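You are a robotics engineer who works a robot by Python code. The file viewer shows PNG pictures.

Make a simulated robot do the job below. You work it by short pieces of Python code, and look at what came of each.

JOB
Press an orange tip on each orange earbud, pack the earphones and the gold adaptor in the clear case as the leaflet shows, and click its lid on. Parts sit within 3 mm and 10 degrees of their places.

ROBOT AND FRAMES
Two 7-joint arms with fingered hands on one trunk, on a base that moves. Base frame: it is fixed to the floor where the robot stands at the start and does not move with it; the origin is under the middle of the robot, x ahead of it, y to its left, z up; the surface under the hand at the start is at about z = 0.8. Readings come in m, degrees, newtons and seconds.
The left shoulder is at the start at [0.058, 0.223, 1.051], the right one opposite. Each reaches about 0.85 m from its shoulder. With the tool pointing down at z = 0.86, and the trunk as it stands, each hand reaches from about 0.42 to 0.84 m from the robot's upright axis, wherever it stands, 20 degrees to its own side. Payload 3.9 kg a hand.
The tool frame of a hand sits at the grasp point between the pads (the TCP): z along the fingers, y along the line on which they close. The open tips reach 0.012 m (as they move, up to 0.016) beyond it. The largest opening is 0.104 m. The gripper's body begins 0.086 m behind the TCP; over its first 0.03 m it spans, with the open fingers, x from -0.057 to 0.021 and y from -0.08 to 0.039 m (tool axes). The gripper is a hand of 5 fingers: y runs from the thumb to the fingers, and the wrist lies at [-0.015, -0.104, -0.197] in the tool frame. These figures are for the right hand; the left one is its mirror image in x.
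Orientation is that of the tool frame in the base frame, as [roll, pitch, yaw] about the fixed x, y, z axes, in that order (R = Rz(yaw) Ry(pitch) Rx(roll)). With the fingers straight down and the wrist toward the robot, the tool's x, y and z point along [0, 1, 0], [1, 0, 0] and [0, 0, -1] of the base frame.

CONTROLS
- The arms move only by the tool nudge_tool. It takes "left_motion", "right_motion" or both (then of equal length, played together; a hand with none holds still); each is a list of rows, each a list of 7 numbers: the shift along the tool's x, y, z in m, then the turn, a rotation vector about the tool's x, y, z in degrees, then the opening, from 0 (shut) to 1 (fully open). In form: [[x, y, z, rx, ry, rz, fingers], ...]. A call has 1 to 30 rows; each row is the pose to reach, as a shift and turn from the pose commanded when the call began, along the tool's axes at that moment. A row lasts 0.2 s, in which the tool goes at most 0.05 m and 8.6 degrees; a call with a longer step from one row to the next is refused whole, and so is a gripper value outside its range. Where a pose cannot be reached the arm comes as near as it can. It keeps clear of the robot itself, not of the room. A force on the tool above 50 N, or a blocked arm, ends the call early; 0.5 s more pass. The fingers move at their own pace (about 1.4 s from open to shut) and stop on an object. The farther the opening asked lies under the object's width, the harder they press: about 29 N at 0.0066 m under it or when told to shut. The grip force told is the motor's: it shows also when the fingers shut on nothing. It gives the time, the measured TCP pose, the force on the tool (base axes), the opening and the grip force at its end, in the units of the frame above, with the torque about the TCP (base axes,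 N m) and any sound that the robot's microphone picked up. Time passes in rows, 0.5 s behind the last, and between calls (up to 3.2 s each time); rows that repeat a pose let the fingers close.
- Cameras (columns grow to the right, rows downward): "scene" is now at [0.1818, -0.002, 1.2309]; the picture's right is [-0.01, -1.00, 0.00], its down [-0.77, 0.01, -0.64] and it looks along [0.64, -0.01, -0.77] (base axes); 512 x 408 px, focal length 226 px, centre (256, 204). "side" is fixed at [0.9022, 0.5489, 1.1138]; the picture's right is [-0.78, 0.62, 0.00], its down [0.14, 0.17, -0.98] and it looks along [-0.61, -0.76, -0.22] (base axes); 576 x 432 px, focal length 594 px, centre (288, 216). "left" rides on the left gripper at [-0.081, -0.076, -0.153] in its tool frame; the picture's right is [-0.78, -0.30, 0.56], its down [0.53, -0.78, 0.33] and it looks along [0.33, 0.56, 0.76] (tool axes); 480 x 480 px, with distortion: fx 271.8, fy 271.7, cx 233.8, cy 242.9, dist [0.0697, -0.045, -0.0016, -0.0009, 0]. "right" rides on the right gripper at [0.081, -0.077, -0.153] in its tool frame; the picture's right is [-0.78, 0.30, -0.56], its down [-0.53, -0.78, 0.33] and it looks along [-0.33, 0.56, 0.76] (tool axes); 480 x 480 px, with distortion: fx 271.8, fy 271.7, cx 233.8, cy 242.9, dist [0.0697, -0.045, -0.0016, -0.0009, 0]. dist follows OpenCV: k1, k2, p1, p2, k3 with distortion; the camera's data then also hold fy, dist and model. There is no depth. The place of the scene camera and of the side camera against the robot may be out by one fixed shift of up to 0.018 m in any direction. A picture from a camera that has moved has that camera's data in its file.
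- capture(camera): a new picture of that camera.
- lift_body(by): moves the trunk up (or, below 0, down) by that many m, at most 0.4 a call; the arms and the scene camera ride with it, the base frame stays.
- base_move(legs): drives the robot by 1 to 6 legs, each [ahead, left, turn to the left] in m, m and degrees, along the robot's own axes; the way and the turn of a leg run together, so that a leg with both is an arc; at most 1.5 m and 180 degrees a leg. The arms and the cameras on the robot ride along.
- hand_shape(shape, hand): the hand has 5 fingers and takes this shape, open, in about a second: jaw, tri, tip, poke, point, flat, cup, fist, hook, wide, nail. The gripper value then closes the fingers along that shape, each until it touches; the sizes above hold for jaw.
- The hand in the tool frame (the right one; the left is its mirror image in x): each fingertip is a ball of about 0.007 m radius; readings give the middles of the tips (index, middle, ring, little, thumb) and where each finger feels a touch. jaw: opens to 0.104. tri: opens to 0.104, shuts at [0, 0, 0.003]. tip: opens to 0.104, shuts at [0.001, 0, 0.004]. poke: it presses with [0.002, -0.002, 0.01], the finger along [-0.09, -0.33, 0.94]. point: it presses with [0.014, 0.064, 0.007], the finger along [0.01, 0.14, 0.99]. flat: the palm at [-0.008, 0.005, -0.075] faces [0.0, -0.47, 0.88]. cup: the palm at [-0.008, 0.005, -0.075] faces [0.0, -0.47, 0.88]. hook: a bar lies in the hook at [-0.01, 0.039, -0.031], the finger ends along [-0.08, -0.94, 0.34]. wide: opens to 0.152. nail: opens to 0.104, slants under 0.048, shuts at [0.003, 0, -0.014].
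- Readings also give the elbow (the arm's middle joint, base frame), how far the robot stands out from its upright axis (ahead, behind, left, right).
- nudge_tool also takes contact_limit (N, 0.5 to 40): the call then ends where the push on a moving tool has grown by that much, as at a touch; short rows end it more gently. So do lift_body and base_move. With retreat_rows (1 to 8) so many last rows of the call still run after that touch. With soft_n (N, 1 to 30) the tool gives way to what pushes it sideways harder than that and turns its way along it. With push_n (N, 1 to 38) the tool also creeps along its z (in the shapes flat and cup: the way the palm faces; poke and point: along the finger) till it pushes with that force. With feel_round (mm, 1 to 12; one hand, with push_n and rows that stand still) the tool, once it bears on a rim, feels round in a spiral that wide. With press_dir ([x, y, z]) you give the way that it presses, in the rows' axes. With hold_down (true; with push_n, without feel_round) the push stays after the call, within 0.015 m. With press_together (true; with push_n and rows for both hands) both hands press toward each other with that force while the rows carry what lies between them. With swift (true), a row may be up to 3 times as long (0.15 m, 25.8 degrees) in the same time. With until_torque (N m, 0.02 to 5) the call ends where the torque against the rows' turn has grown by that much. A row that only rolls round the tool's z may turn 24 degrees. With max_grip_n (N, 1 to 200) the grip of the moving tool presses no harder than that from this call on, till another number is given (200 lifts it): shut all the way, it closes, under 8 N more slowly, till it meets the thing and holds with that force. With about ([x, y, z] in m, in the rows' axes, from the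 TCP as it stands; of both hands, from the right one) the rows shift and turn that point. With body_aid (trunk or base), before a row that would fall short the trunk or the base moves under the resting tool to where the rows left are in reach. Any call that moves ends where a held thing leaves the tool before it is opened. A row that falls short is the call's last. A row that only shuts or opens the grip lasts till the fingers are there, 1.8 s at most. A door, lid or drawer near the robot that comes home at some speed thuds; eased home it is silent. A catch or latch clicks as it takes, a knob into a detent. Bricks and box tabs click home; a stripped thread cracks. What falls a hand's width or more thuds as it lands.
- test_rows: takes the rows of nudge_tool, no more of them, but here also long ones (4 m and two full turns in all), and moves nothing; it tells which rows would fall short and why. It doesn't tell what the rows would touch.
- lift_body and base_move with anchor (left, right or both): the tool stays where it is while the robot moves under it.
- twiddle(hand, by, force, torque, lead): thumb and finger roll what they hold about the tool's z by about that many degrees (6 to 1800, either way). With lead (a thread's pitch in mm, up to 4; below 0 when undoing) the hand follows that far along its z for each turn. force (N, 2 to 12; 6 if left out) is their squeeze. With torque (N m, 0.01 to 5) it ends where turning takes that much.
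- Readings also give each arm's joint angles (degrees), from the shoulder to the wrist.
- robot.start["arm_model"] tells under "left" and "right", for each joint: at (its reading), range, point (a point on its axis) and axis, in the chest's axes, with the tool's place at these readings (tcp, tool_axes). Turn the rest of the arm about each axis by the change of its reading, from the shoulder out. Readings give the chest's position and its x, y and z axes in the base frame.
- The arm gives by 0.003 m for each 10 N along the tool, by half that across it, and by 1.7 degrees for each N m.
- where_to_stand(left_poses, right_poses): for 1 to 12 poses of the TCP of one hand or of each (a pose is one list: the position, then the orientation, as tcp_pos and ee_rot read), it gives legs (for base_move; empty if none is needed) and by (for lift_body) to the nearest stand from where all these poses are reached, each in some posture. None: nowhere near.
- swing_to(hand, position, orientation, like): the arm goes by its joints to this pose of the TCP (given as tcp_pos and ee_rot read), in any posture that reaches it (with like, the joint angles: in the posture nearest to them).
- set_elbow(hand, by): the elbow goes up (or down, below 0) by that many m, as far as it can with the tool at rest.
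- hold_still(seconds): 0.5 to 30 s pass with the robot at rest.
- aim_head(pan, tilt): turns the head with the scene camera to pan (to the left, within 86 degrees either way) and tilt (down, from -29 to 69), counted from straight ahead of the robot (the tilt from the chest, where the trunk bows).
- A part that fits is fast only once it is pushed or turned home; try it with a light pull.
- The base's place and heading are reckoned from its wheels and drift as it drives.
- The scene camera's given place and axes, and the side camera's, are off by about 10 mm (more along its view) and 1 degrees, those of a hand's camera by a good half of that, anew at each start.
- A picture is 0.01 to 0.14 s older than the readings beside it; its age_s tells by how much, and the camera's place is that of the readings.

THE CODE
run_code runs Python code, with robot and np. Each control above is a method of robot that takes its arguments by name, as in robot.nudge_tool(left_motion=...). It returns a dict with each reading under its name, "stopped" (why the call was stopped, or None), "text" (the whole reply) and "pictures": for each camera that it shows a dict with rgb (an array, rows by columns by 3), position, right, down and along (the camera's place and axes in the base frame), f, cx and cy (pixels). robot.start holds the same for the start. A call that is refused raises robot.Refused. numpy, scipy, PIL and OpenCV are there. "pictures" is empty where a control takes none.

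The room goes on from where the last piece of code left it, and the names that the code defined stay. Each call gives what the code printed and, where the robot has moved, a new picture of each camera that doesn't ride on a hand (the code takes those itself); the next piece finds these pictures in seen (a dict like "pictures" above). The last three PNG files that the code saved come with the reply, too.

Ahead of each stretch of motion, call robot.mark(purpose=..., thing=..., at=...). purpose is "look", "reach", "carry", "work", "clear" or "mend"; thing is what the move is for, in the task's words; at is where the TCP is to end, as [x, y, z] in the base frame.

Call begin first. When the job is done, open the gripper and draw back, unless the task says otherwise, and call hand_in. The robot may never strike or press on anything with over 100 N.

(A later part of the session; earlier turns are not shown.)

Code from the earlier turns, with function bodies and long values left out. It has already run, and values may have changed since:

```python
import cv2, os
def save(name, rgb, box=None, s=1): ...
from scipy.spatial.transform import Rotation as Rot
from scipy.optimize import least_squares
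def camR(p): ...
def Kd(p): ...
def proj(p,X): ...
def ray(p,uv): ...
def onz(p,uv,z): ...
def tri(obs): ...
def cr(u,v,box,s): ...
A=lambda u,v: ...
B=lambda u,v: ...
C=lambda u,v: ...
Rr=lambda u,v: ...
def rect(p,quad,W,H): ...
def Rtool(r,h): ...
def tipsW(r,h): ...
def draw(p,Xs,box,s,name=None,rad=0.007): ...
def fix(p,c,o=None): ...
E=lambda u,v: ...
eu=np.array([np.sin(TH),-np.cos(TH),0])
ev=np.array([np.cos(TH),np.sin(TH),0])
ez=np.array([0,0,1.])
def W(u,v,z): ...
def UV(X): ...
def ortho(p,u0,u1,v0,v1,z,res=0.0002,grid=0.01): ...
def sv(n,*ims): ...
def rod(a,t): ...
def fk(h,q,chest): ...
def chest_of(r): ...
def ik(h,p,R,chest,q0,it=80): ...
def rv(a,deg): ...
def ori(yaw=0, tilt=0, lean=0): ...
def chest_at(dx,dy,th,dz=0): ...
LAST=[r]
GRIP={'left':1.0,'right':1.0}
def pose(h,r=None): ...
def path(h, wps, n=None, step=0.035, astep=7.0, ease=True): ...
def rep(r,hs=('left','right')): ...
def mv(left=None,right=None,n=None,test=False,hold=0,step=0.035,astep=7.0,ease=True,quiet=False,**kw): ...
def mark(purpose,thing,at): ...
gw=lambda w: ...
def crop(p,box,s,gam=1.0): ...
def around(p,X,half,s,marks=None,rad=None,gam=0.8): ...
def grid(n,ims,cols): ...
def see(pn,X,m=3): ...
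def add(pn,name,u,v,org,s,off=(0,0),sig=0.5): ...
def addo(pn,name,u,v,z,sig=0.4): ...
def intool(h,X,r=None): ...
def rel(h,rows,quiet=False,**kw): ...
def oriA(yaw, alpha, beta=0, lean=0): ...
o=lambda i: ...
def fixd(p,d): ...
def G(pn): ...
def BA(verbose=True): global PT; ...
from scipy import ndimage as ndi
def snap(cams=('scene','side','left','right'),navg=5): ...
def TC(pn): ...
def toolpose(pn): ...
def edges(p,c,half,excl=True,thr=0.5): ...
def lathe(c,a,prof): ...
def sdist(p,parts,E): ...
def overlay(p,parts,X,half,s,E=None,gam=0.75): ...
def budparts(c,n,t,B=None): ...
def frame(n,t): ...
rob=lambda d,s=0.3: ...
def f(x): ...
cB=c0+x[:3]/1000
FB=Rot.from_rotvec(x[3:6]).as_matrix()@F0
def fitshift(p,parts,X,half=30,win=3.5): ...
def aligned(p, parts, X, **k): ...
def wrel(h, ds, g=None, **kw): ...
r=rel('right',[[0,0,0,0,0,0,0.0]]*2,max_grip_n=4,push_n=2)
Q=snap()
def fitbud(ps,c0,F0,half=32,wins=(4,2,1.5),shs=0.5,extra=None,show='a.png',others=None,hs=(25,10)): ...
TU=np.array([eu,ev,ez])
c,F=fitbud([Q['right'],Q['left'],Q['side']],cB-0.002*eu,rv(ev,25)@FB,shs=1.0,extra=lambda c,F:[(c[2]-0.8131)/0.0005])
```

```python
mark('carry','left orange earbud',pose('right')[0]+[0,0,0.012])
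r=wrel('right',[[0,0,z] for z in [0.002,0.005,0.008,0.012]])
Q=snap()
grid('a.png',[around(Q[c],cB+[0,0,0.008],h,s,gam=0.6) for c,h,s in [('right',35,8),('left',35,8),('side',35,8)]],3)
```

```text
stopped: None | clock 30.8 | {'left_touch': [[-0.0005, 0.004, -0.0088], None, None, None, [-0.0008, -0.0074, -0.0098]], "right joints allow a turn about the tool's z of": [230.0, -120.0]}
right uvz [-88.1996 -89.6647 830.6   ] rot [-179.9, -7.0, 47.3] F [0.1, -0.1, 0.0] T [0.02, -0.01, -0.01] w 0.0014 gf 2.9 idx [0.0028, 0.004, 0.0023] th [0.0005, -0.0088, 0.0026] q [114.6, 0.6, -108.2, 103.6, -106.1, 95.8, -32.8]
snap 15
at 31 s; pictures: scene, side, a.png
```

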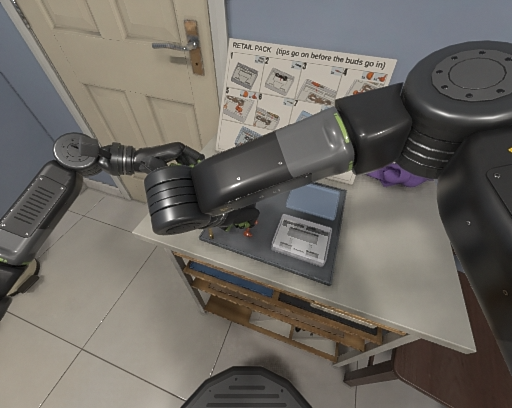

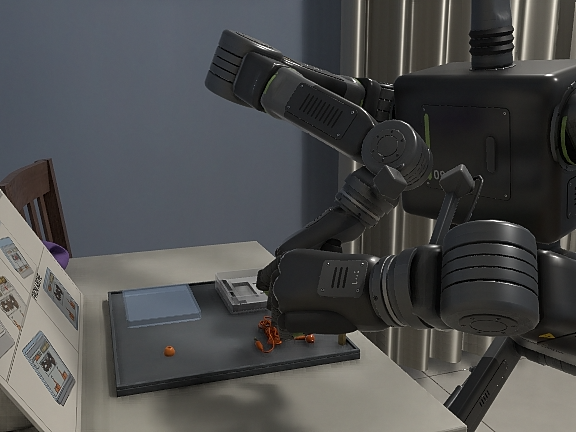

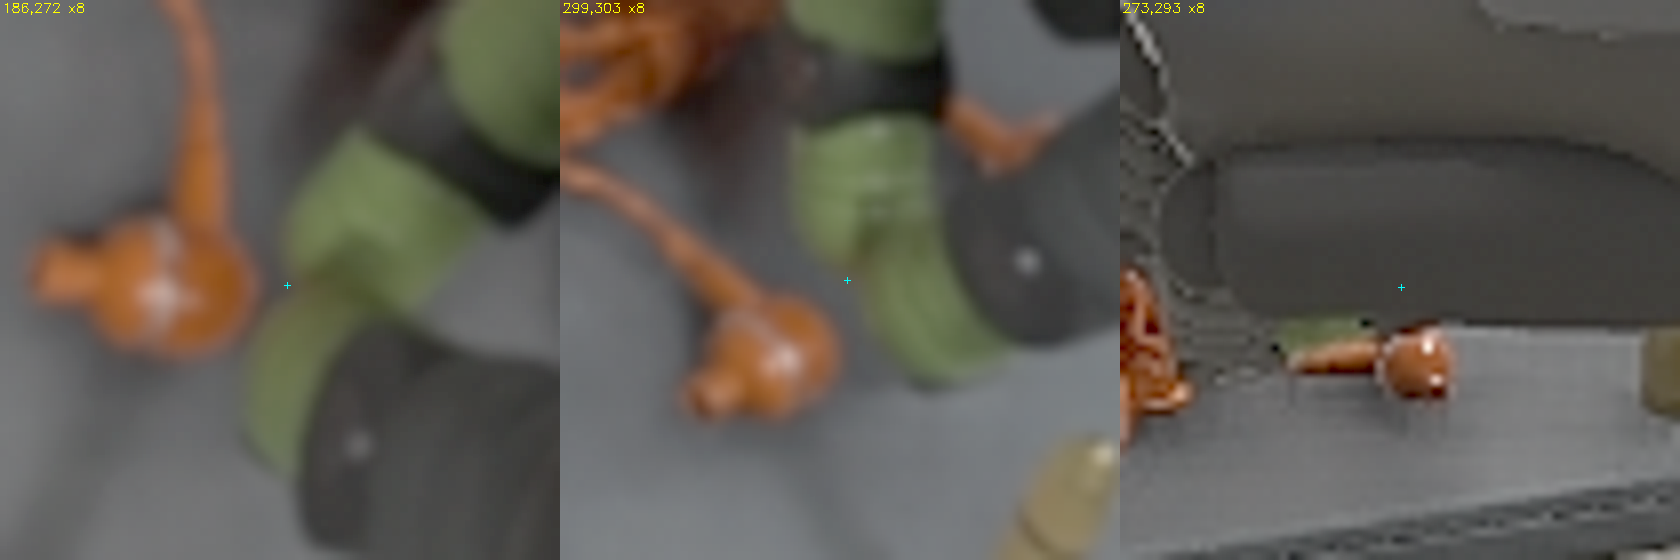

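```python
ch=chest_of(r)
QL=[76,16,-61,80,64,-68,-1]; QR=[114,20,-105,110,-110,95,-50]
def chk(h,n,p,R,q0=None):
    q,e,a,mg,Ps=ik(h,p,R,ch,q0 if q0 is not None else (QL if h=='left' else QR))
    print('  ',h,n,np.round(q),round(e,4),round(a,1),'margin',round(mg),'elbow',np.round(Ps[3],2),'wrist uvz',np.round(UV(Ps[5]),2)); return q
chk('left','L stem',W(-0.096,-0.078,0.802),ori(-90))
for ln in (30,45,60):
    print(ln)
    chk('left','L offer',W(-0.075,-0.07,0.86),ori(-90,0,-ln)); chk('right','L take',W(-0.075,-0.07,0.86),ori(0,0,90-ln))
    chk('right','R offer',W(-0.06,-0.07,0.86),ori(90,0,-ln),[100,30,-90,110,-100,70,-160]); chk('left','R take',W(-0.06,-0.07,0.86),ori(0,0,90-ln))
chk('right','R stem',W(-0.05,-0.078,0.802),ori(90),[100,30,-90,110,-100,70,-160])
chk('right','R stem -90',W(-0.05,-0.078,0.802),ori(-90),[100,30,-90,110,-100,70,0])
for ln in (0,20,45):
  for b in (30,45):
    chk('right','L press lean %d beta %d'%(ln,b),W(-0.075,-0.07,0.86),rv(ev,b)@ori(0,0,ln))
    chk('left','R press lean %d beta %d'%(ln,b),W(-0.06,-0.07,0.86),rv(ev,-b)@ori(0,0,ln))
for yw in (-60,-30,0,30,60,90):
    chk('left','tip yaw %d'%yw,W(-0.08,-0.07,0.87),ori(yw,-45)); chk('right','tip yaw %d'%-yw,W(-0.05,-0.07,0.87),ori(-yw,45))
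```

```text
left L stem [ 79.  29. -69.  89. 102. -78. -56.] 0.0 0.0 margin 37 elbow [0.34 0.37 0.95] wrist uvz [-0.2  -0.06  1.  ]
30
   left L offer [  90.   11.  -76.   55.  122. -102.  -51.] 0.0 0.0 margin 13 elbow [0.38 0.27 1.  ] wrist uvz [-0.18  0.04  1.02]
   right L take [ 119.  -23. -140.  107. -126.  115.  -18.] 0.0377 7.3 margin 0 elbow [ 0.34 -0.08  1.14] wrist uvz [-0.06 -0.26  0.88]
   right R offer [  69.   20.  -46.   86.  -87.   87. -172.] 0.0088 13.1 margin 0 elbow [ 0.33 -0.32  0.9 ] wrist uvz [0.04 0.04 1.02]
   left R take [ 19.  22. -49. 130. -45. -42.  57.] 0.0 0.0 margin 14 elbow [0.12 0.33 0.75] wrist uvz [-0.08 -0.29  0.87]
45
   left L offer [  90.   -1.  -78.   31.  125. -115.  -52.] 0.0017 0.5 margin 0 elbow [0.38 0.2  1.  ] wrist uvz [-0.18  0.08  0.99]
   right L take [ 124.  -21. -131.  112. -124.  109.  -25.] 0.0 0.0 margin 2 elbow [ 0.34 -0.09  1.17] wrist uvz [-0.06 -0.28  0.93]
   right R offer [  63.   13.  -35.   75.  -86.   97. -172.] 0.0089 13.2 margin 0 elbow [ 0.33 -0.28  0.88] wrist uvz [0.04 0.08 0.99]
   left R take [ 34.  25. -55. 134. -22. -66.  50.] 0.0 0.0 margin 10 elbow [0.2  0.35 0.78] wrist uvz [-0.08 -0.28  0.93]
60
   left L offer [  88.   -6.  -71.   19.  120. -115.  -48.] 0.0267 13.6 margin 0 elbow [0.38 0.17 0.99] wrist uvz [-0.19  0.09  0.96]
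   right L take [ 127.  -11. -124.  113. -120.   99.  -33.] 0.0 0.0 margin 12 elbow [ 0.35 -0.14  1.19] wrist uvz [-0.06 -0.26  0.98]
   right R offer [  61.    8.  -27.   64.  -84.  104. -172.] 0.0079 11.8 margin 0 elbow [ 0.32 -0.26  0.86] wrist uvz [0.04 0.11 0.95]
   left R take [ 54.  26. -62. 134.   1. -84.  56.] 0.0 0.0 margin 10 elbow [0.28 0.35 0.84] wrist uvz [-0.08 -0.26  0.98]
   right R stem [ 101.   34. -102.  110.  -98.   42. -171.] 0.0 0.0 margin 1 elbow [ 0.34 -0.39  1.06] wrist uvz [ 0.05 -0.06  1.  ]
   right R stem -90 [ 111.   -7. -117.   72.  -67.  104.    3.] 0.0 0.0 margin 11 elbow [ 0.38 -0.16  1.11] wrist uvz [-0.15 -0.09  1.  ]
   right L press lean 0 beta 30 [ 108.   25. -104.  125. -137.   78.  -39.] 0.0 0.0 margin 19 elbow [ 0.36 -0.34  1.09] wrist uvz [ 0.04 -0.17  1.02]
   left R press lean 0 beta 30 [ 69.  37. -59. 117.  60. -66.  61.] 0.0 0.0 margin 27 elbow [0.3  0.41 0.92] wrist uvz [-0.17 -0.17  1.02]
   right L press lean 0 beta 45 [  93.   34.  -97.  130. -157.   74.  -36.] 0.0 0.0 margin 7 elbow [ 0.34 -0.39  1.02] wrist uvz [ 0.08 -0.17  0.99]
   left R press lean 0 beta 45 [ 57.  38. -48. 115.  68. -58.  54.] 0.0 0.0 margin 29 elbow [0.26 0.41 0.88] wrist uvz [-0.21 -0.17  0.99]
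   right L press lean 20 beta 30 [ 122.    5. -124.  126. -140.   91.  -10.] 0.0 0.0 margin 18 elbow [ 0.36 -0.23  1.17] wrist uvz [ 0.01 -0.24  0.98]
   left R press lean 20 beta 30 [ 51.  35. -51. 130.  28. -65.  69.] 0.0 0.0 margin 14 elbow [0.25 0.4  0.85] wrist uvz [-0.15 -0.24  0.98]
   right L press lean 20 beta 45 [ 121.    6. -129.  130. -154.   92.    7.] 0.0 0.0 margin 10 elbow [ 0.37 -0.24  1.16] wrist uvz [ 0.04 -0.24  0.96]
   left R press lean 20 beta 45 [ 40.  35. -41. 127.  35. -53.  68.] 0.0 0.0 margin 17 elbow [0.21 0.4  0.82] wrist uvz [-0.18 -0.24  0.96]
   right L press lean 45 beta 30 [ 123.  -20. -135.  117. -129.  110.    9.] 0.0 0.0 margin 3 elbow [ 0.34 -0.1   1.16] wrist uvz [-0.03 -0.28  0.91]
   left R press lean 45 beta 30 [ 23.  23. -42. 133. -14. -52.  67.] 0.0 0.0 margin 11 elbow [0.14 0.34 0.76] wrist uvz [-0.11 -0.28  0.91]
   right L press lean 45 beta 45 [ 121.  -20. -137.  118. -132.  111.   26.] 0.0 0.0 margin 3 elbow [ 0.35 -0.1   1.15] wrist uvz [-0.02 -0.28  0.9 ]
   left R press lean 45 beta 45 [ 17.  20. -35. 132.  -9. -45.  73.] 0.0 0.0 margin 12 elbow [0.11 0.32 0.74] wrist uvz [-0.12 -0.28  0.9 ]
   left tip yaw -60 [ 48.  25. -28.  92. 108. -72. -38.] 0.0 0.0 margin 43 elbow [0.26 0.36 0.83] wrist uvz [-0.29 -0.11  0.94]
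   right tip yaw 60 [  44.   45.  -49.  127. -145.   31. -136.] 0.0 0.0 margin 17 elbow [ 0.21 -0.44  0.86] wrist uvz [ 0.16 -0.11  0.94]
   left tip yaw -30 [ 49.  35. -36. 105.  93. -56.   3.] 0.0 0.0 margin 39 elbow [0.25 0.4  0.85] wrist uvz [-0.27 -0.15  0.96]
   right tip yaw 30 [  42.   36.  -46.  133. -163.   60. -103.] 0.0 0.0 margin 1 elbow [ 0.22 -0.4   0.83] wrist uvz [ 0.14 -0.15  0.96]
   left tip yaw 0 [ 58.  40. -46. 114.  72. -58.  51.] 0.0 0.0 margin 30 elbow [0.26 0.42 0.89] wrist uvz [-0.23 -0.17  1.  ]
   right tip yaw 0 [  91.   39.  -93.  134. -156.   75.  -39.] 0.0 0.0 margin 8 elbow [ 0.32 -0.41  1.01] wrist uvz [ 0.1  -0.17  1.  ]
   left tip yaw 30 [ 73.  39. -59. 116.  67. -72.  90.] 0.0 0.0 margin 28 elbow [0.3  0.42 0.94] wrist uvz [-0.19 -0.17  1.04]
   right tip yaw -30 [ 107.   31. -101.  128. -129.   78.  -13.] 0.0 0.0 margin 16 elbow [ 0.35 -0.38  1.09] wrist uvz [ 0.06 -0.17  1.04]
   left tip yaw 60 [ 91.  35. -76. 109.  79. -81. 119.] 0.0 0.0 margin 34 elbow [0.33 0.4  1.01] wrist uvz [-0.16 -0.14  1.07]
   right tip yaw -60 [ 110.   28.  -98.  119. -104.   78.    1.] 0.0 0.0 margin 25 elbow [ 0.35 -0.36  1.11] wrist uvz [ 0.03 -0.14  1.07]
   left tip yaw 90 [105.  28. -91.  97. 100. -85. 138.] 0.0 0.0 margin 30 elbow [0.35 0.36 1.08] wrist uvz [-0.15 -0.08  1.08]
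   right tip yaw -90 [109.  28. -95. 108. -84.  79.  11.] 0.0 0.0 margin 36 elbow [ 0.35 -0.36  1.1 ] wrist uvz [ 0.02 -0.08  1.08]
at 31 s; pictures: none, as the robot has not moved
```

```python
def chk(h,n,p,R,q0=None,pr=True):
    q,e,a,mg,Ps=ik(h,p,R,ch,q0 if q0 is not None else (QL if h=='left' else QR))
    s='%s %s e%.3f m%d wrist %s elb %s'%(h[0],np.round(q).astype(int),e,mg,np.round(Ps[5],2),np.round(Ps[3],2))
    if pr: print('  ',n,s)
    return s
for psi in (30,50,70,90):
  for ln in (40,55):
    Z=rv(ez,psi)
    print('L',psi,ln,chk('left','',W(-0.075,-0.06,0.86),Z@ori(-90,0,-ln),pr=False),'|',chk('right','',W(-0.075,-0.06,0.86),Z@ori(0,0,90-ln),pr=False))
for psi in (-30,-50,-70,-90):
  for ln in (40,55):
    Z=rv(ez,psi)
    print('R',psi,ln,chk('right','',W(-0.06,-0.06,0.86),Z@ori(90,0,-ln),[80,30,-70,110,-100,70,-140],pr=False),'|',chk('left','',W(-0.06,-0.06,0.86),Z@ori(0,0,90-ln),pr=False))
print('press')
for psi in (0,25,50):
  for ln in (0,20):
    Z=rv(ez,psi); RA_=Z@rv(ev,40)@ori(0,0,ln); RB_=Z@rv(ev,-50)@ori(-60+ln)
    print('L',psi,ln,chk('right','',W(-0.075,-0.06,0.86),RA_,[80,30,-70,110,-120,70,-80],pr=False),'|',chk('left','',W(-0.08,-0.06,0.87),RB_,pr=False))
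    Z=rv(ez,-psi); RA_=Z@rv(ev,-40)@ori(0,0,ln); RB_=Z@rv(ev,50)@ori(60-ln)
    print('R',psi,ln,chk('left','',W(-0.06,-0.06,0.86),RA_,pr=False),'|',chk('right','',W(-0.05,-0.06,0.87),RB_,[60,40,-60,110,-120,50,-120],pr=False))
```

```text
L 30 40 l [ 80  19 -62  65 115 -90 -22] e0.000 m24 wrist [0.6  0.14 1.  ] elb [0.36 0.31 0.95] | r [ 125  -10 -144  127 -164  103  -24] e0.000 m0 wrist [ 0.27 -0.04  0.91] elb [ 0.35 -0.15  1.17]
L 30 55 l [  78   13  -59   50  121 -100  -22] e0.000 m15 wrist [0.63 0.14 0.96] elb [0.36 0.28 0.94] | r [ 121    7 -129  128 -160   89  -47] e0.000 m3 wrist [ 0.29 -0.03  0.96] elb [ 0.37 -0.25  1.16]
L 50 40 l [ 72  27 -54  83 104 -77  -2] e0.000 m37 wrist [0.55 0.17 1.  ] elb [0.33 0.36 0.92] | r [ 138  -23 -147  132 -164   93    4] e0.069 m0 wrist [ 0.25 -0.04  0.93] elb [ 0.3  -0.08  1.22]
L 50 55 l [ 67  23 -47  73 111 -84  -3] e0.000 m31 wrist [0.58 0.19 0.96] elb [0.32 0.34 0.9 ] | r [  75   36  -84  132 -164   67 -105] e0.050 m0 wrist [ 0.31 -0.1   0.97] elb [ 0.31 -0.4   0.94]
L 70 40 l [ 65  34 -50  99  90 -66  22] e0.000 m44 wrist [0.49 0.19 1.  ] elb [0.3  0.39 0.9 ] | r [  37   37  -47  124 -159   25 -155] e0.000 m5 wrist [ 0.35 -0.16  0.91] elb [ 0.2  -0.41  0.82]
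L 70 55 l [ 57  30 -41  92  99 -68  17] e0.000 m47 wrist [0.51 0.21 0.96] elb [0.28 0.38 0.86] | r [  63   42  -67  125 -154   39 -139] e0.000 m10 wrist [ 0.36 -0.15  0.96] elb [ 0.27 -0.43  0.91]
L 90 40 l [ 61  38 -50 113  68 -60  53] e0.000 m30 wrist [0.43 0.18 1.  ] elb [0.27 0.41 0.89] | r [  79   49  -92  111 -141   -9 -149] e0.000 m23 wrist [ 0.42 -0.2   0.91] elb [ 0.27 -0.45  0.97]
L 90 55 l [ 50  37 -41 109  78 -53  44] e0.000 m34 wrist [0.44 0.21 0.96] elb [0.24 0.41 0.86] | r [ 103   45 -111  113 -135   -1 -141] e0.000 m29 wrist [ 0.43 -0.18  0.96] elb [ 0.3  -0.44  1.06]
R -30 40 r [  72   38  -62  101  -87   56 -154] e0.000 m17 wrist [ 0.48 -0.17  1.  ] elb [ 0.3  -0.41  0.94] | l [ 35  38 -44 124  29 -24  18] e0.000 m19 wrist [0.35 0.18 0.91] elb [0.19 0.42 0.82]
R -30 55 r [  57   31  -43   95  -82   64 -160] e0.000 m11 wrist [ 0.5  -0.2   0.96] elb [ 0.28 -0.38  0.87] | l [ 50  39 -51 126  37 -44  23] e0.000 m18 wrist [0.36 0.16 0.96] elb [0.24 0.42 0.86]
R -50 40 r [  80   45  -76  115 -112   44 -114] e0.000 m29 wrist [ 0.42 -0.17  1.  ] elb [ 0.29 -0.44  0.97] | l [ 37  33 -34 111  96 -36 -47] e0.000 m32 wrist [0.42 0.21 0.91] elb [0.2  0.4  0.81]
R -50 55 r [  70   47  -69  111  -98   33 -125] e0.000 m32 wrist [ 0.43 -0.2   0.96] elb [ 0.27 -0.45  0.94] | l [ 52  38 -46 113  82 -42 -22] e0.000 m30 wrist [0.43 0.19 0.96] elb [0.25 0.42 0.86]
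R -70 40 r [  74   42  -71  125 -139   61  -81] e0.000 m19 wrist [ 0.37 -0.14  1.  ] elb [ 0.29 -0.43  0.95] | l [ 41  20 -24  94 108 -69 -62] e0.000 m43 wrist [0.49 0.22 0.91] elb [0.24 0.33 0.8 ]
R -70 55 r [  49   40  -49  124 -141   52  -91] e0.000 m19 wrist [ 0.37 -0.17  0.96] elb [ 0.23 -0.42  0.86] | l [ 53  28 -37  97 103 -65 -50] e0.000 m46 wrist [0.49 0.2  0.96] elb [0.27 0.37 0.85]
R -90 40 r [  92   36  -93  130 -151   76  -43] e0.000 m13 wrist [ 0.33 -0.09  1.  ] elb [ 0.33 -0.4   1.02] | l [ 54  16 -30  73 120 -88 -73] e0.000 m26 wrist [0.57 0.2  0.91] elb [0.29 0.31 0.84]
R -90 55 r [  58   38  -66  132 -164   70  -56] e0.015 m0 wrist [ 0.32 -0.12  0.96] elb [ 0.26 -0.41  0.88] | l [ 62  21 -41  79 115 -84 -67] e0.000 m31 wrist [0.56 0.18 0.96] elb [0.31 0.33 0.87]
press
L 0 0 r [  96   32  -97  127 -150   75  -40] e0.000 m13 wrist [ 0.34 -0.08  1.  ] elb [ 0.34 -0.38  1.03] | l [ 47  22 -25  88 110 -74 -41] e0.000 m41 wrist [0.52 0.23 0.92] elb [0.26 0.34 0.82]
R 0 0 l [ 62  36 -52 114  65 -60  55] e0.000 m30 wrist [0.43 0.17 1.  ] elb [0.28 0.41 0.89] | r [  41   44  -47  124 -143   24 -140] e0.000 m19 wrist [ 0.36 -0.2   0.92] elb [ 0.2  -0.44  0.85]
L 0 20 r [ 120    8 -126  128 -151   91   -2] e0.000 m13 wrist [ 0.29 -0.03  0.96] elb [ 0.37 -0.25  1.15] | l [ 45  28 -28  97 101 -62 -16] e0.000 m46 wrist [0.49 0.23 0.94] elb [0.24 0.37 0.82]
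R 0 20 l [ 45  34 -44 126  33 -57  68] e0.000 m17 wrist [0.36 0.16 0.96] elb [0.23 0.4  0.83] | r [  29   29  -32  130 -153   47 -130] e0.000 m10 wrist [ 0.34 -0.17  0.94] elb [ 0.17 -0.37  0.78]
L 25 0 r [  77   40  -74  121 -135   56  -86] e0.000 m23 wrist [ 0.39 -0.13  1.  ] elb [ 0.3  -0.42  0.96] | l [ 38  35 -32 110  93 -40 -19] e0.000 m33 wrist [0.43 0.23 0.92] elb [0.2  0.4  0.82]
R 25 0 l [ 67  31 -51  96  92 -67  18] e0.000 m47 wrist [0.5  0.17 1.  ] elb [0.31 0.38 0.9 ] | r [   7   -8  -17  134 -164   53 -172] e0.017 m0 wrist [ 0.29 -0.13  0.92] elb [ 0.06 -0.17  0.73]
L 25 20 r [  70   37  -77  130 -164   69  -68] e0.022 m0 wrist [ 0.32 -0.11  0.97] elb [ 0.3  -0.4   0.92] | l [ 41  40 -39 118  65 -34  26] e0.000 m26 wrist [0.4  0.21 0.94] elb [0.21 0.43 0.84]
R 25 20 l [ 51  36 -43 111  77 -50  25] e0.000 m33 wrist [0.44 0.19 0.96] elb [0.25 0.41 0.86] | r [ 129    5 -147  136 -164   89    7] e0.044 m0 wrist [ 0.27 -0.1   0.94] elb [ 0.35 -0.24  1.2 ]
L 50 0 r [  82   41  -77  107  -95   43 -134] e0.000 m37 wrist [ 0.46 -0.16  1.  ] elb [ 0.31 -0.42  0.98] | l [ 32  36 -37 127  24 -34  43] e0.000 m16 wrist [0.35 0.19 0.92] elb [0.18 0.41 0.81]
R 50 0 l [ 75  22 -57  75 109 -83 -10] e0.000 m32 wrist [0.57 0.14 1.  ] elb [0.35 0.33 0.93] | r [ 127   -8 -143  131 -155  105    0] e0.000 m4 wrist [ 0.26 -0.04  0.92] elb [ 0.35 -0.16  1.18]
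L 50 20 r [  61   42  -62  120 -136   41 -111] e0.000 m23 wrist [ 0.39 -0.16  0.96] elb [ 0.26 -0.43  0.9 ] | l [ 31  30 -38 131  10 -52  66] e0.000 m12 wrist [0.32 0.16 0.94] elb [0.18 0.38 0.79]
R 50 20 l [ 58  27 -41  90 102 -70  -8] e0.000 m44 wrist [0.52 0.19 0.96] elb [0.29 0.36 0.86] | r [ 127   -9 -136  128 -139  103   14] e0.000 m11 wrist [ 0.26 -0.01  0.94] elb [ 0.35 -0.16  1.19]
at 31 s; pictures: none, as the robot has not moved
```

```python
RT=rv(ez,90)@ori(0,0,45)
park=W(-0.108,0.045,0.808)
Lw=[(W(-0.14,0.01,0.86),ori(-25,-22),0),(W(-0.111,0.043,0.825),ori(-25,-2),0),(park,ori(-25),0)]
Rw=[(W(-0.07,-0.085,0.875),oriA(-10,8),0.2),(W(0.0,-0.07,0.915),rv(ez,45)@ori(0,0,15),0.5),(W(0.03,-0.06,0.925),RT,0.8)]
t=mv(Lw,Rw,test=True)
```

```text
22 every row is in reach
left fingertips at the last pose, as now bent (base frame): [[0.596, -0.002, 0.82], [0.596, 0.015, 0.864], [0.606, 0.029, 0.871], [0.615, 0.038, 0.876], [0.582, 0.015, 0.822]]
right fingertips at the last pose, as now bent (base frame): [[0.444, -0.079, 0.927], [0.438, -0.126, 0.962], [0.45, -0.138, 0.965], [0.46, -0.147, 0.969], [0.443, -0.089, 0.917]]
at 31 s; pictures: scene, side
```

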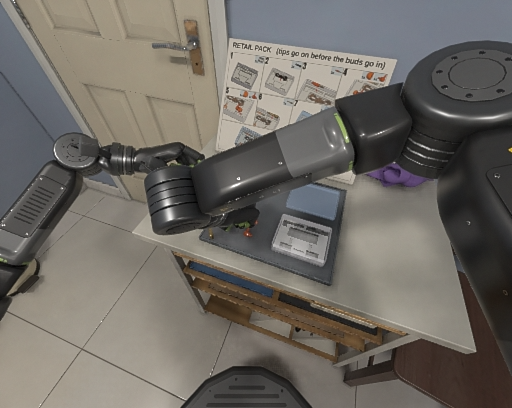

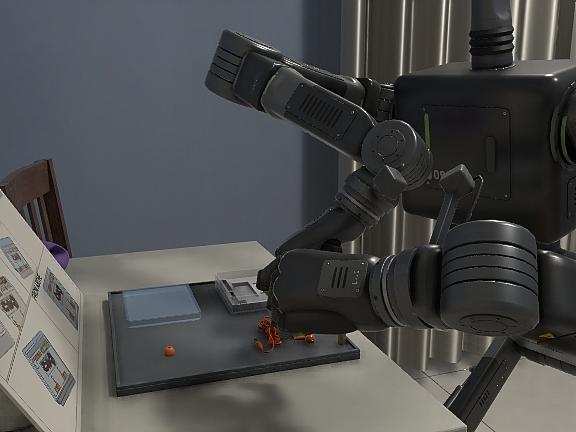

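```python
mark('mend','orange tip',[park[0],park[1],0.8015])
r=mv(Lw,Rw)
r=rel('left',[[0,0,z,0,0,0,0] for z in [0.002,0.004,0.005,0.006,0.007,0.008,0.009,0.010]],contact_limit=1.8)
Q=snap()
T=tipsW(r,'left')[[0,4]]
grid('a.png',[around(Q[c],T.mean(0)-[0,0,0.003],30,8,gam=0.6) for c in ['left','side','right']],3)
save('b.png',Q['right']['rgb'],s=2)
```

```text
stopped: None | clock 36.2 | {'left_touch': [[-0.002, 0.0038, -0.0088], None, None, None, [-0.0023, -0.007, -0.0101]], "left joints allow a turn about the tool's z of": [80.0, -140.0], "right joints allow a turn about the tool's z of": [10.0, -60.0]}
left uvz [-108.1317   45.4096  807.9   ] rot [-180.0, 0.0, 44.2] F [0.2, 0.5, -0.8] T [0.03, 0.03, -0.02] w 0.0058 gf 5.3 idx [-0.0041, 0.009, -0.0132] th [-0.003, -0.0129, -0.0154] q [74.6, 20.6, -60.3, 85.4, 58.1, -70.1, 9.2]
right uvz [ 30.3495 -60.797  926.1   ] rot [135.0, 0.2, 159.0] F [0.1, 0.4, 0.5] T [-0.02, 0.0, 0.03] w 0.081 gf 0.0 idx [0.0004, 0.0488, 0.0043] th [0.0, -0.0501, 0.0035] q [117.9, 66.0, -123.6, 123.6, -146.6, -16.1, -129.8]
stopped: stopped in row 6 (left hand): the force on the tool changed by as much as was asked; the commanded pose now lies on the row's line, as far along as the tool got | clock 38.0 | {'left_touch': [[-0.0007, 0.0038, -0.0091], None, None, None, [-0.0022, -0.0066, -0.0101]], "left joints allow a turn about the tool's z of": [80.0, -140.0], 'stopped in row 6 (left hand)': "the force on the tool changed by as much as was asked; the commanded pose now lies on the row's line, as far along as the tool got"}
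left uvz [-109.0193   44.6466  800.8   ] rot [-179.9, 0.0, 44.2] F [0.1, -0.9, 0.6] T [-0.01, 0.03, -0.02] w 0.0057 gf 4.8 idx [-0.0041, 0.009, -0.0132] th [-0.003, -0.0129, -0.0154] q [73.9, 20.7, -60.5, 85.3, 57.8, -69.5, 9.0]
snap 16
at 38 s; pictures: scene, side, a.png, b.png
```

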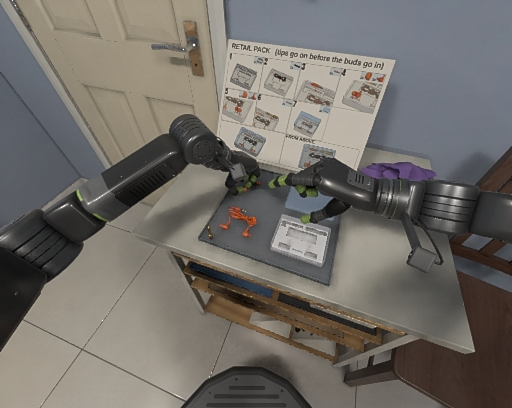

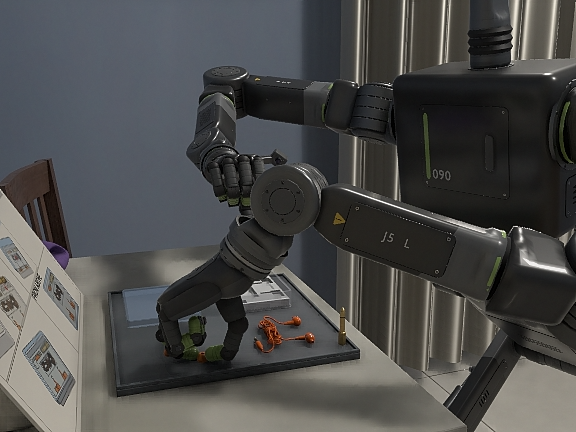

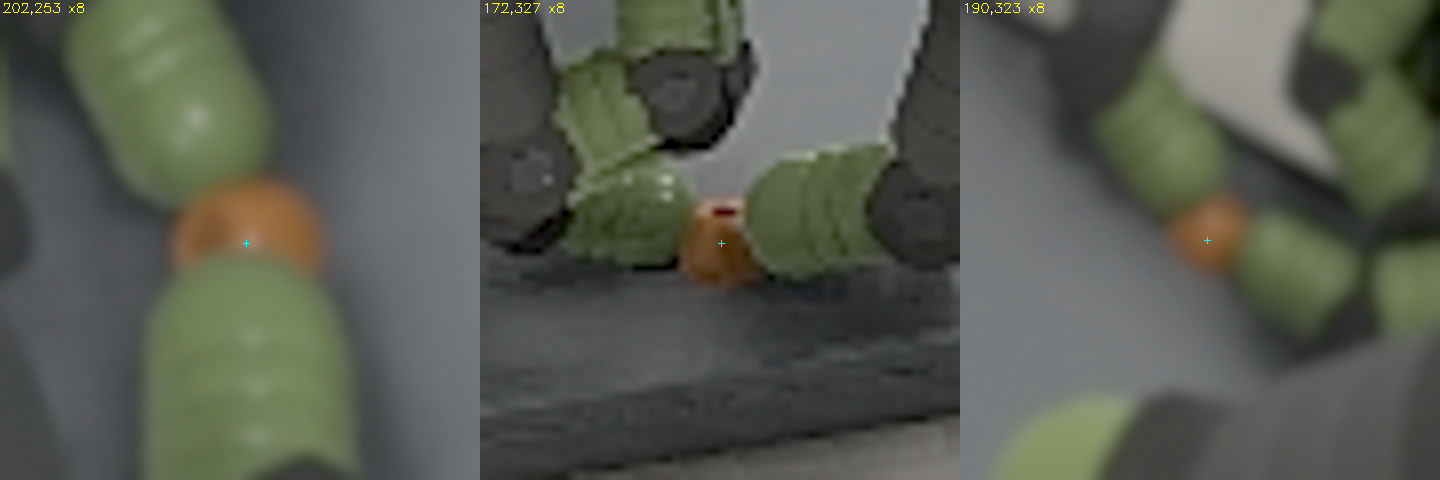

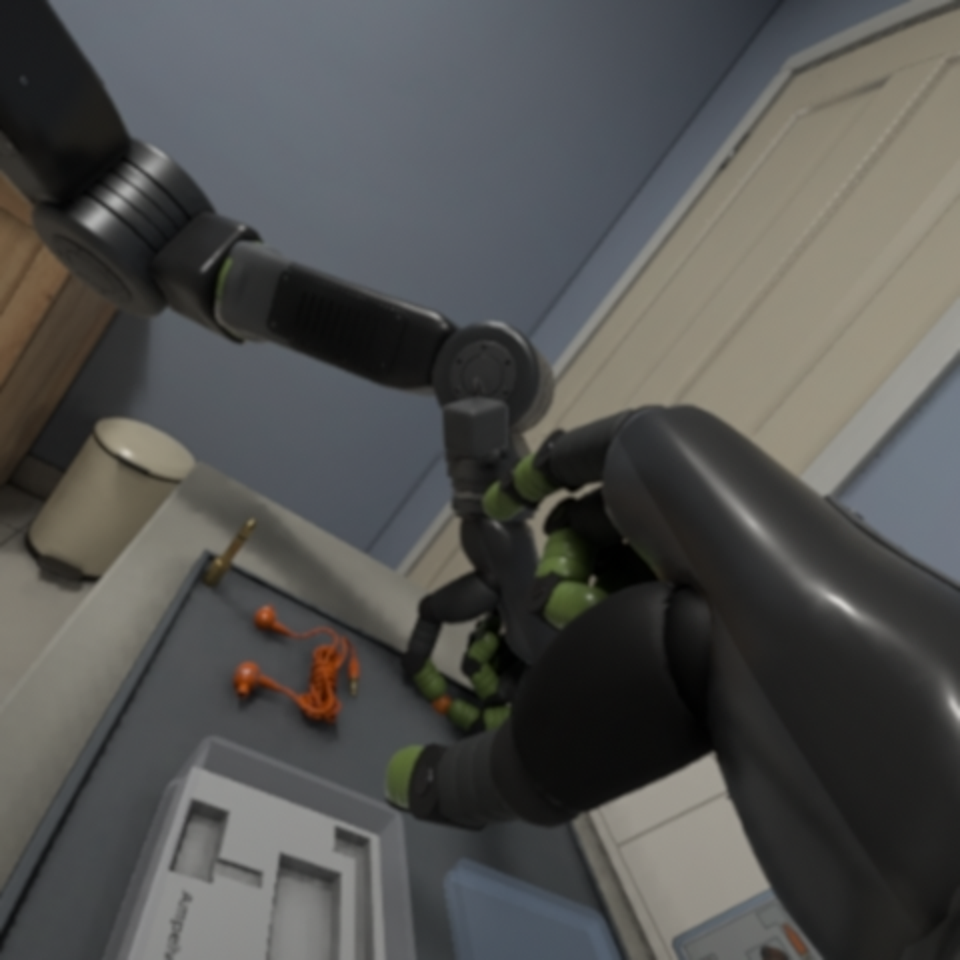

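```python
cB,FB=fitbud([G('r15'),G('l15'),G('r16'),G('d16')],W(-0.096,-0.089,0.8135),frame(-eu,ev),shs=0.8,extra=lambda c,F:[(c[2]-0.8135)/0.0004],show='b.png',hs=(22,9))
print(UV(cB)*1000,TU@FB[:,0],TU@FB[:,1])
r=robot.hand_shape(shape='nail',hand='right'); LAST[0]=r; GRIP['right']=1.0
sdir=FB[:,1].copy(); sdir[2]=0; sdir/=np.linalg.norm(sdir)
yawS=np.degrees(np.arctan2(-(sdir@eu),sdir@ev)); print('stem yaw',yawS)
RS=ori(-90+yawS)
midN=np.array([-0.003,-0.0015,0])
tS=cB+0.013*sdir-RS@midN; tS[2]=0.8015
p0,R_=pose('left')
mark('clear','orange tip',p0+[0,0,0.02])
r=rel('left',[[0,0,0,0,0,0,gw(0.020)],[0,0,-0.008,0,0,0,gw(0.020)],[0,0,-0.018,0,0,0,gw(0.020)]],quiet=True)
mark('reach','left orange earbud',tS)
Lw=[(W(-0.105,-0.01,0.84),ori(-55),gw(0.018)),(tS+[0,0,0.035]+0.008*ev,RS,gw(0.016)),(tS+[0,0,0.018],RS,gw(0.016))]
Rw=[(pose('right')[0]+0.01*eu,RT,gw(0.026))]
r=mv(Lw,Rw)
Q=snap(); T=tipsW(r,'left')[[0,4]]
grid('a.png',[around(Q[c],cB+0.012*sdir+[0,0,0.01],h,s,T,0.007,gam=0.6) for c,h,s in [('left',60,5),('right',60,5),('side',60,5),('scene',30,10)]],2)
```

```text
shift [-0.67 -0.22  0.26 -0.62 -1.02  0.93  0.04  0.2 ] sd mm [0.37 0.46 0.32] deg [1.  1.  0.4]
[-97.845  -88.3929 813.7506] [-0.9894  0.0066  0.1448] [0.0133 0.9989 0.0453]
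stem yaw -0.7644274499313701
stopped: None | clock 44.5 | {"left joints allow a turn about the tool's z of": [130.0, -170.0], "right joints allow a turn about the tool's z of": [10.0, -60.0]}
left uvz [-96.2584 -73.147  818.1   ] rot [180.0, -0.1, -21.4] F [0.1, -1.1, 0.0] T [0.05, 0.0, 0.0] w 0.0164 gf 0.1 idx [-0.0028, 0.0148, -0.0146] th [-0.0025, -0.0164, -0.0151] q [73.4, 25.0, -56.8, 88.2, 95.5, -88.2, -54.9]
right uvz [ 41.1739 -60.0208 924.7   ] rot [134.9, 0.1, 159.5] F [0.6, -0.2, -0.4] T [-0.03, -0.02, 0.01] w 0.0289 gf 0.4 idx [0.002, 0.0206, -0.0146] th [0.0023, -0.0229, -0.0154] q [120.3, 67.3, -126.6, 123.5, -149.0, -18.3, -127.7]
snap 17
at 44 s; pictures: scene, side, b.png, a.png
```

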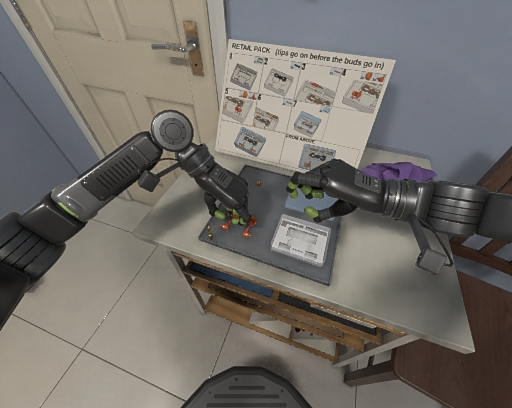

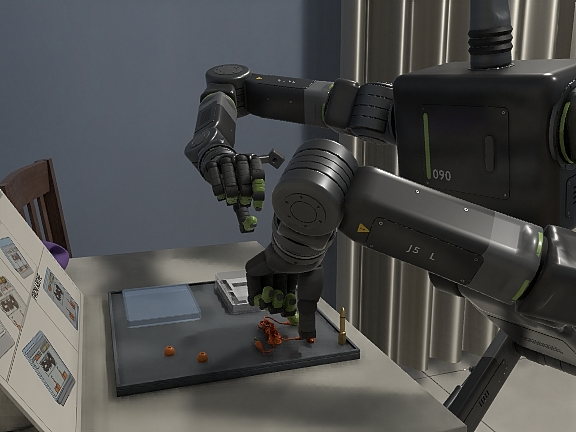

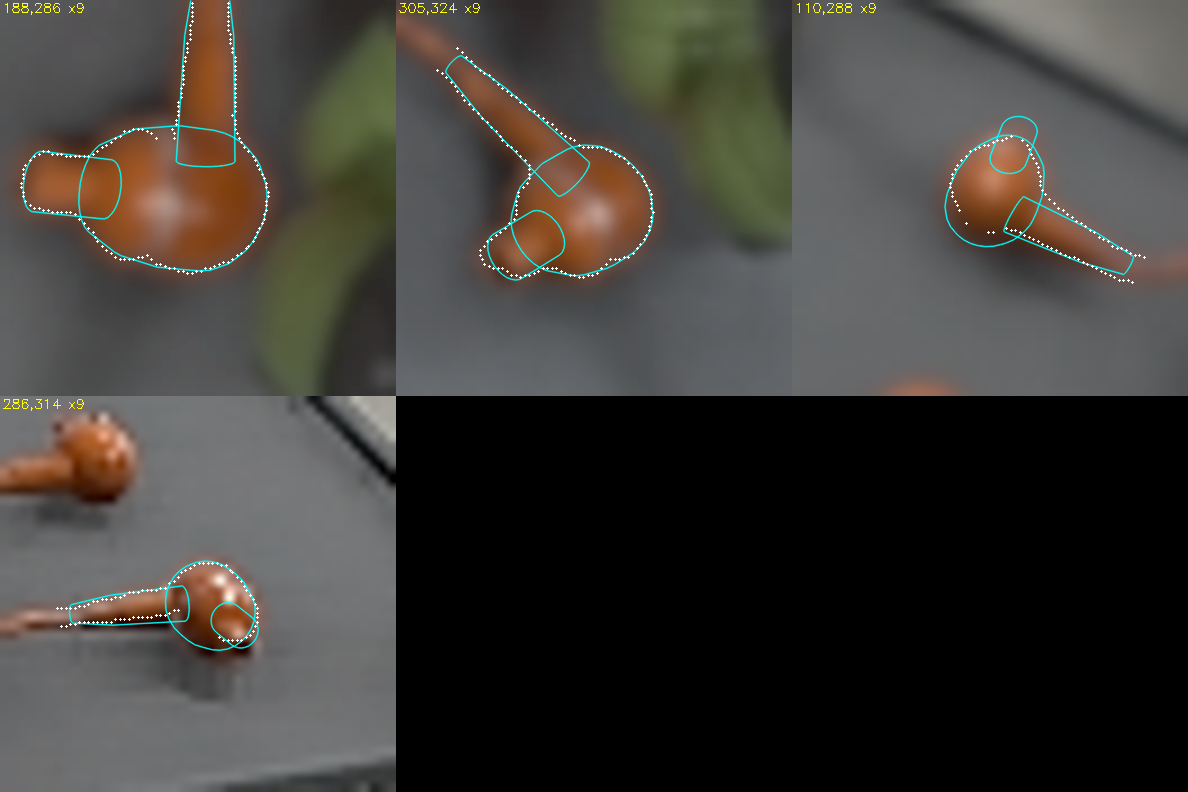

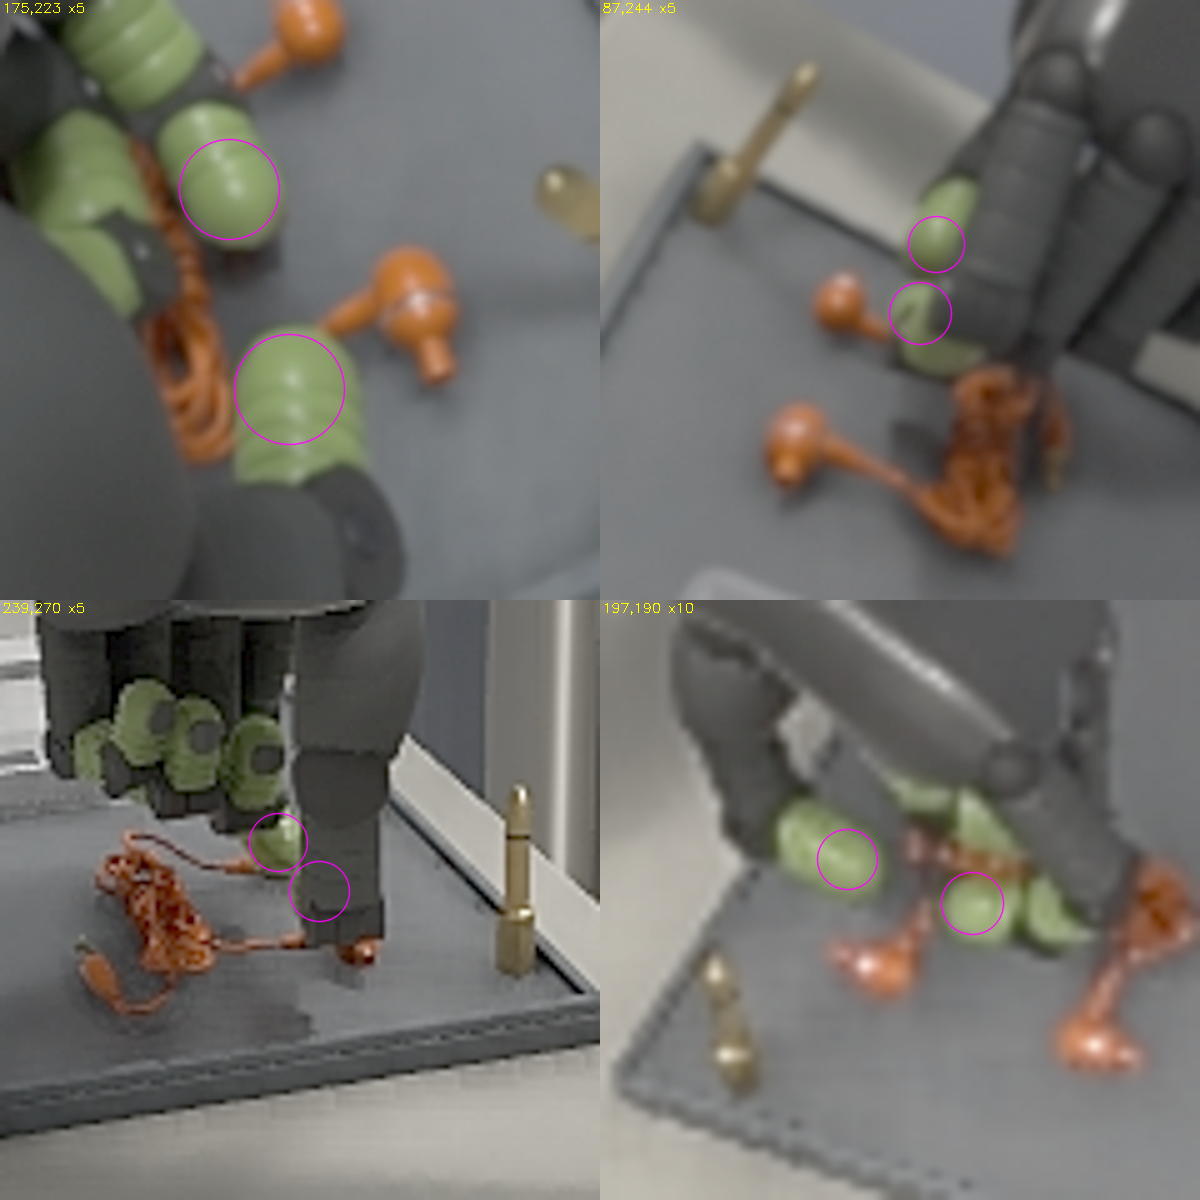

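```python
def edges(p,c,half,excl=True,thr=0.58,cst=15):
    x0,y0=max(0,int(c[0])-half),max(0,int(c[1])-half); im=p['rgb'][y0:y0+2*half,x0:x0+2*half].astype(float)
    s=4; im=cv2.resize(im,None,fx=s,fy=s,interpolation=cv2.INTER_CUBIC); im=ndi.gaussian_filter(im,(1,1,0))
    grn=(im[...,1]-im[...,2]>0.16*im[...,1])&(im[...,1]-im[...,0]>0.06*im[...,1])&(im[...,1]>35)
    o=(im[...,0]-im[...,1])/(im[...,0]+im[...,1]+cst)
    hi=np.maximum(ndi.maximum_filter(o,6*s+1),0.22); lo=np.clip(ndi.minimum_filter(o,6*s+1),-0.03,0.03)
    m=(o>lo+thr*(hi-lo)); m=ndi.binary_fill_holes(ndi.binary_closing(m,iterations=3))
    cs,_=cv2.findContours(m.astype(np.uint8),cv2.RETR_EXTERNAL,cv2.CHAIN_APPROX_NONE)
    P_=np.vstack([k[:,0] for k in cs if len(k)>25])
    ok=(P_.min(1)>4)&(P_[:,0]<m.shape[1]-5)&(P_[:,1]<m.shape[0]-5)
    if excl: ok&=~ndi.binary_dilation(ndi.binary_opening(grn,iterations=2),iterations=int(2.5*s))[P_[:,1],P_[:,0]]
    return ((P_[ok]+0.5)/s-0.5+[x0,y0])[::2]
c1,F1=fitbud([G(k) for k in ['r12','l12','l0','d0']],W(-0.092,-0.089,0.8135),frame(-eu,ev),shs=0.8,extra=lambda c,F:[(c[2]-0.8135)/0.0004],show='a.png',hs=(22,9))
print(UV(c1)*1000,TU@F1[:,0],TU@F1[:,1])
cB,FB=fitbud([G(k) for k in ['r15','l15','r16','d16','l17','r17']],W(-0.097,-0.089,0.8135),frame(-eu,ev),shs=0.8,extra=lambda c,F:[(c[2]-0.8135)/0.0004],show='b.png',hs=(22,9))
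print(UV(cB)*1000,TU@FB[:,0],TU@FB[:,1])
```

```text
shift [-0.17  0.01  0.33  0.39  0.14  0.02  1.07  0.59] sd mm [0.35 0.44 0.36] deg [1.3 1.3 0.4]
[-92.2804 -89.6178 814.0197] [-0.9988 -0.0285  0.0401] [-0.0287  0.9996 -0.0043]
shift [-1.46 -0.45 -0.28 -0.4  -0.59  0.36  1.6   0.47 -0.3  -0.8  -0.54  0.01] sd mm [0.29 0.36 0.29] deg [0.9 1.  0.4]
[-98.6864 -88.307  814.1097] [-0.9974  0.0253  0.068 ] [0.0264 0.9995 0.0144]
at 44 s; pictures: a.png, b.png
```

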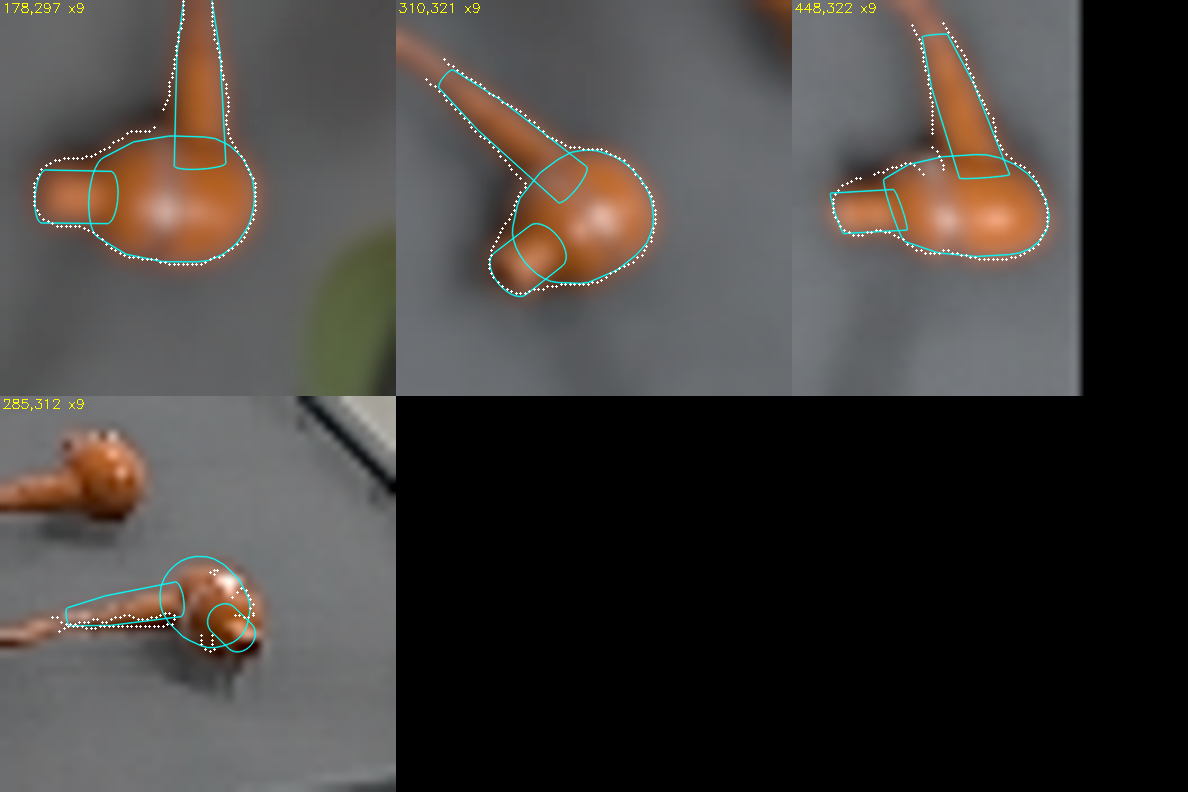

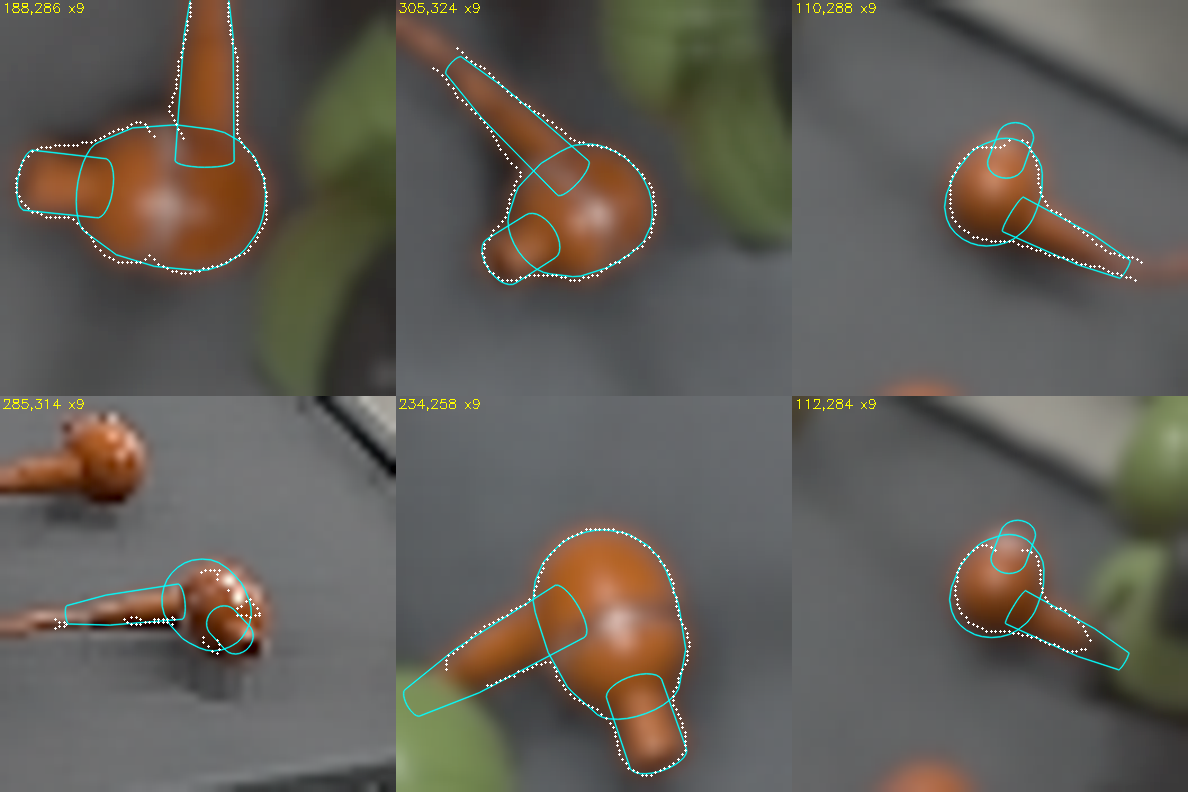

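```python
def toolfrom(pn,parts,X):  # tool pose, with the camera aligned to a known thing
    q,sh=aligned(G(pn),parts,X); p,R=toolpose(pn); return p+q['position']-G(pn)['position'],R
cB[2]=0.8136
p_,R_=toolfrom('l17',budparts(cB,*FB.T[:2]),cB)
bt=(cB-p_)@R_*1000; stt=R_.T@FB[:,1]; print(UV(p_)*1000,bt,stt)
pin=bt+13*stt; d=(pin-np.array([-2.8,-1.0,0]))/1000; print(d)
g=gw(0.016)
r=rel('left',[[d[0]*0.8,d[1]*0.8,0.006,0,0,0,g],[d[0],d[1],0.011,0,0,0,g]]+[[d[0],d[1],z,0,0,0,g] for z in [0.014,0.016,0.017,0.018,0.019,0.020,0.021]],contact_limit=2.2)
Q=snap(); T=tipsW(r,'left')[[0,4]]
grid('a.png',[around(Q[c],cB+0.012*sdir,h,s,T,0.007,gam=0.6) for c,h,s in [('left',50,6),('right',50,6),('side',50,6),('scene',30,10)]],2)
```

```text
[-96.0797 -72.9786 817.6004] [-15.3606  -2.4419   3.9806] [ 0.9998  0.0158 -0.013 ]
[ 0.0004 -0.0012  0.0038]
stopped: stopped in row 9 (left hand): the force on the tool changed by as much as was asked; the commanded pose now lies on the row's line, as far along as the tool got | clock 46.9 | {"left joints allow a turn about the tool's z of": [130.0, -170.0], 'stopped in row 9 (left hand)': "the force on the tool changed by as much as was asked; the commanded pose now lies on the row's line, as far along as the tool got"}
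left uvz [-96.88   -72.6336 801.8   ] rot [180.0, -0.1, -21.4] F [0.1, -0.1, -0.5] T [0.01, 0.02, -0.01] w 0.0167 gf 0.1 idx [-0.0038, 0.0158, -0.0137] th [-0.0012, -0.0162, -0.0151] q [71.8, 24.9, -57.3, 87.4, 94.4, -87.1, -56.4]
snap 18
at 47 s; pictures: scene, side, a.png
```

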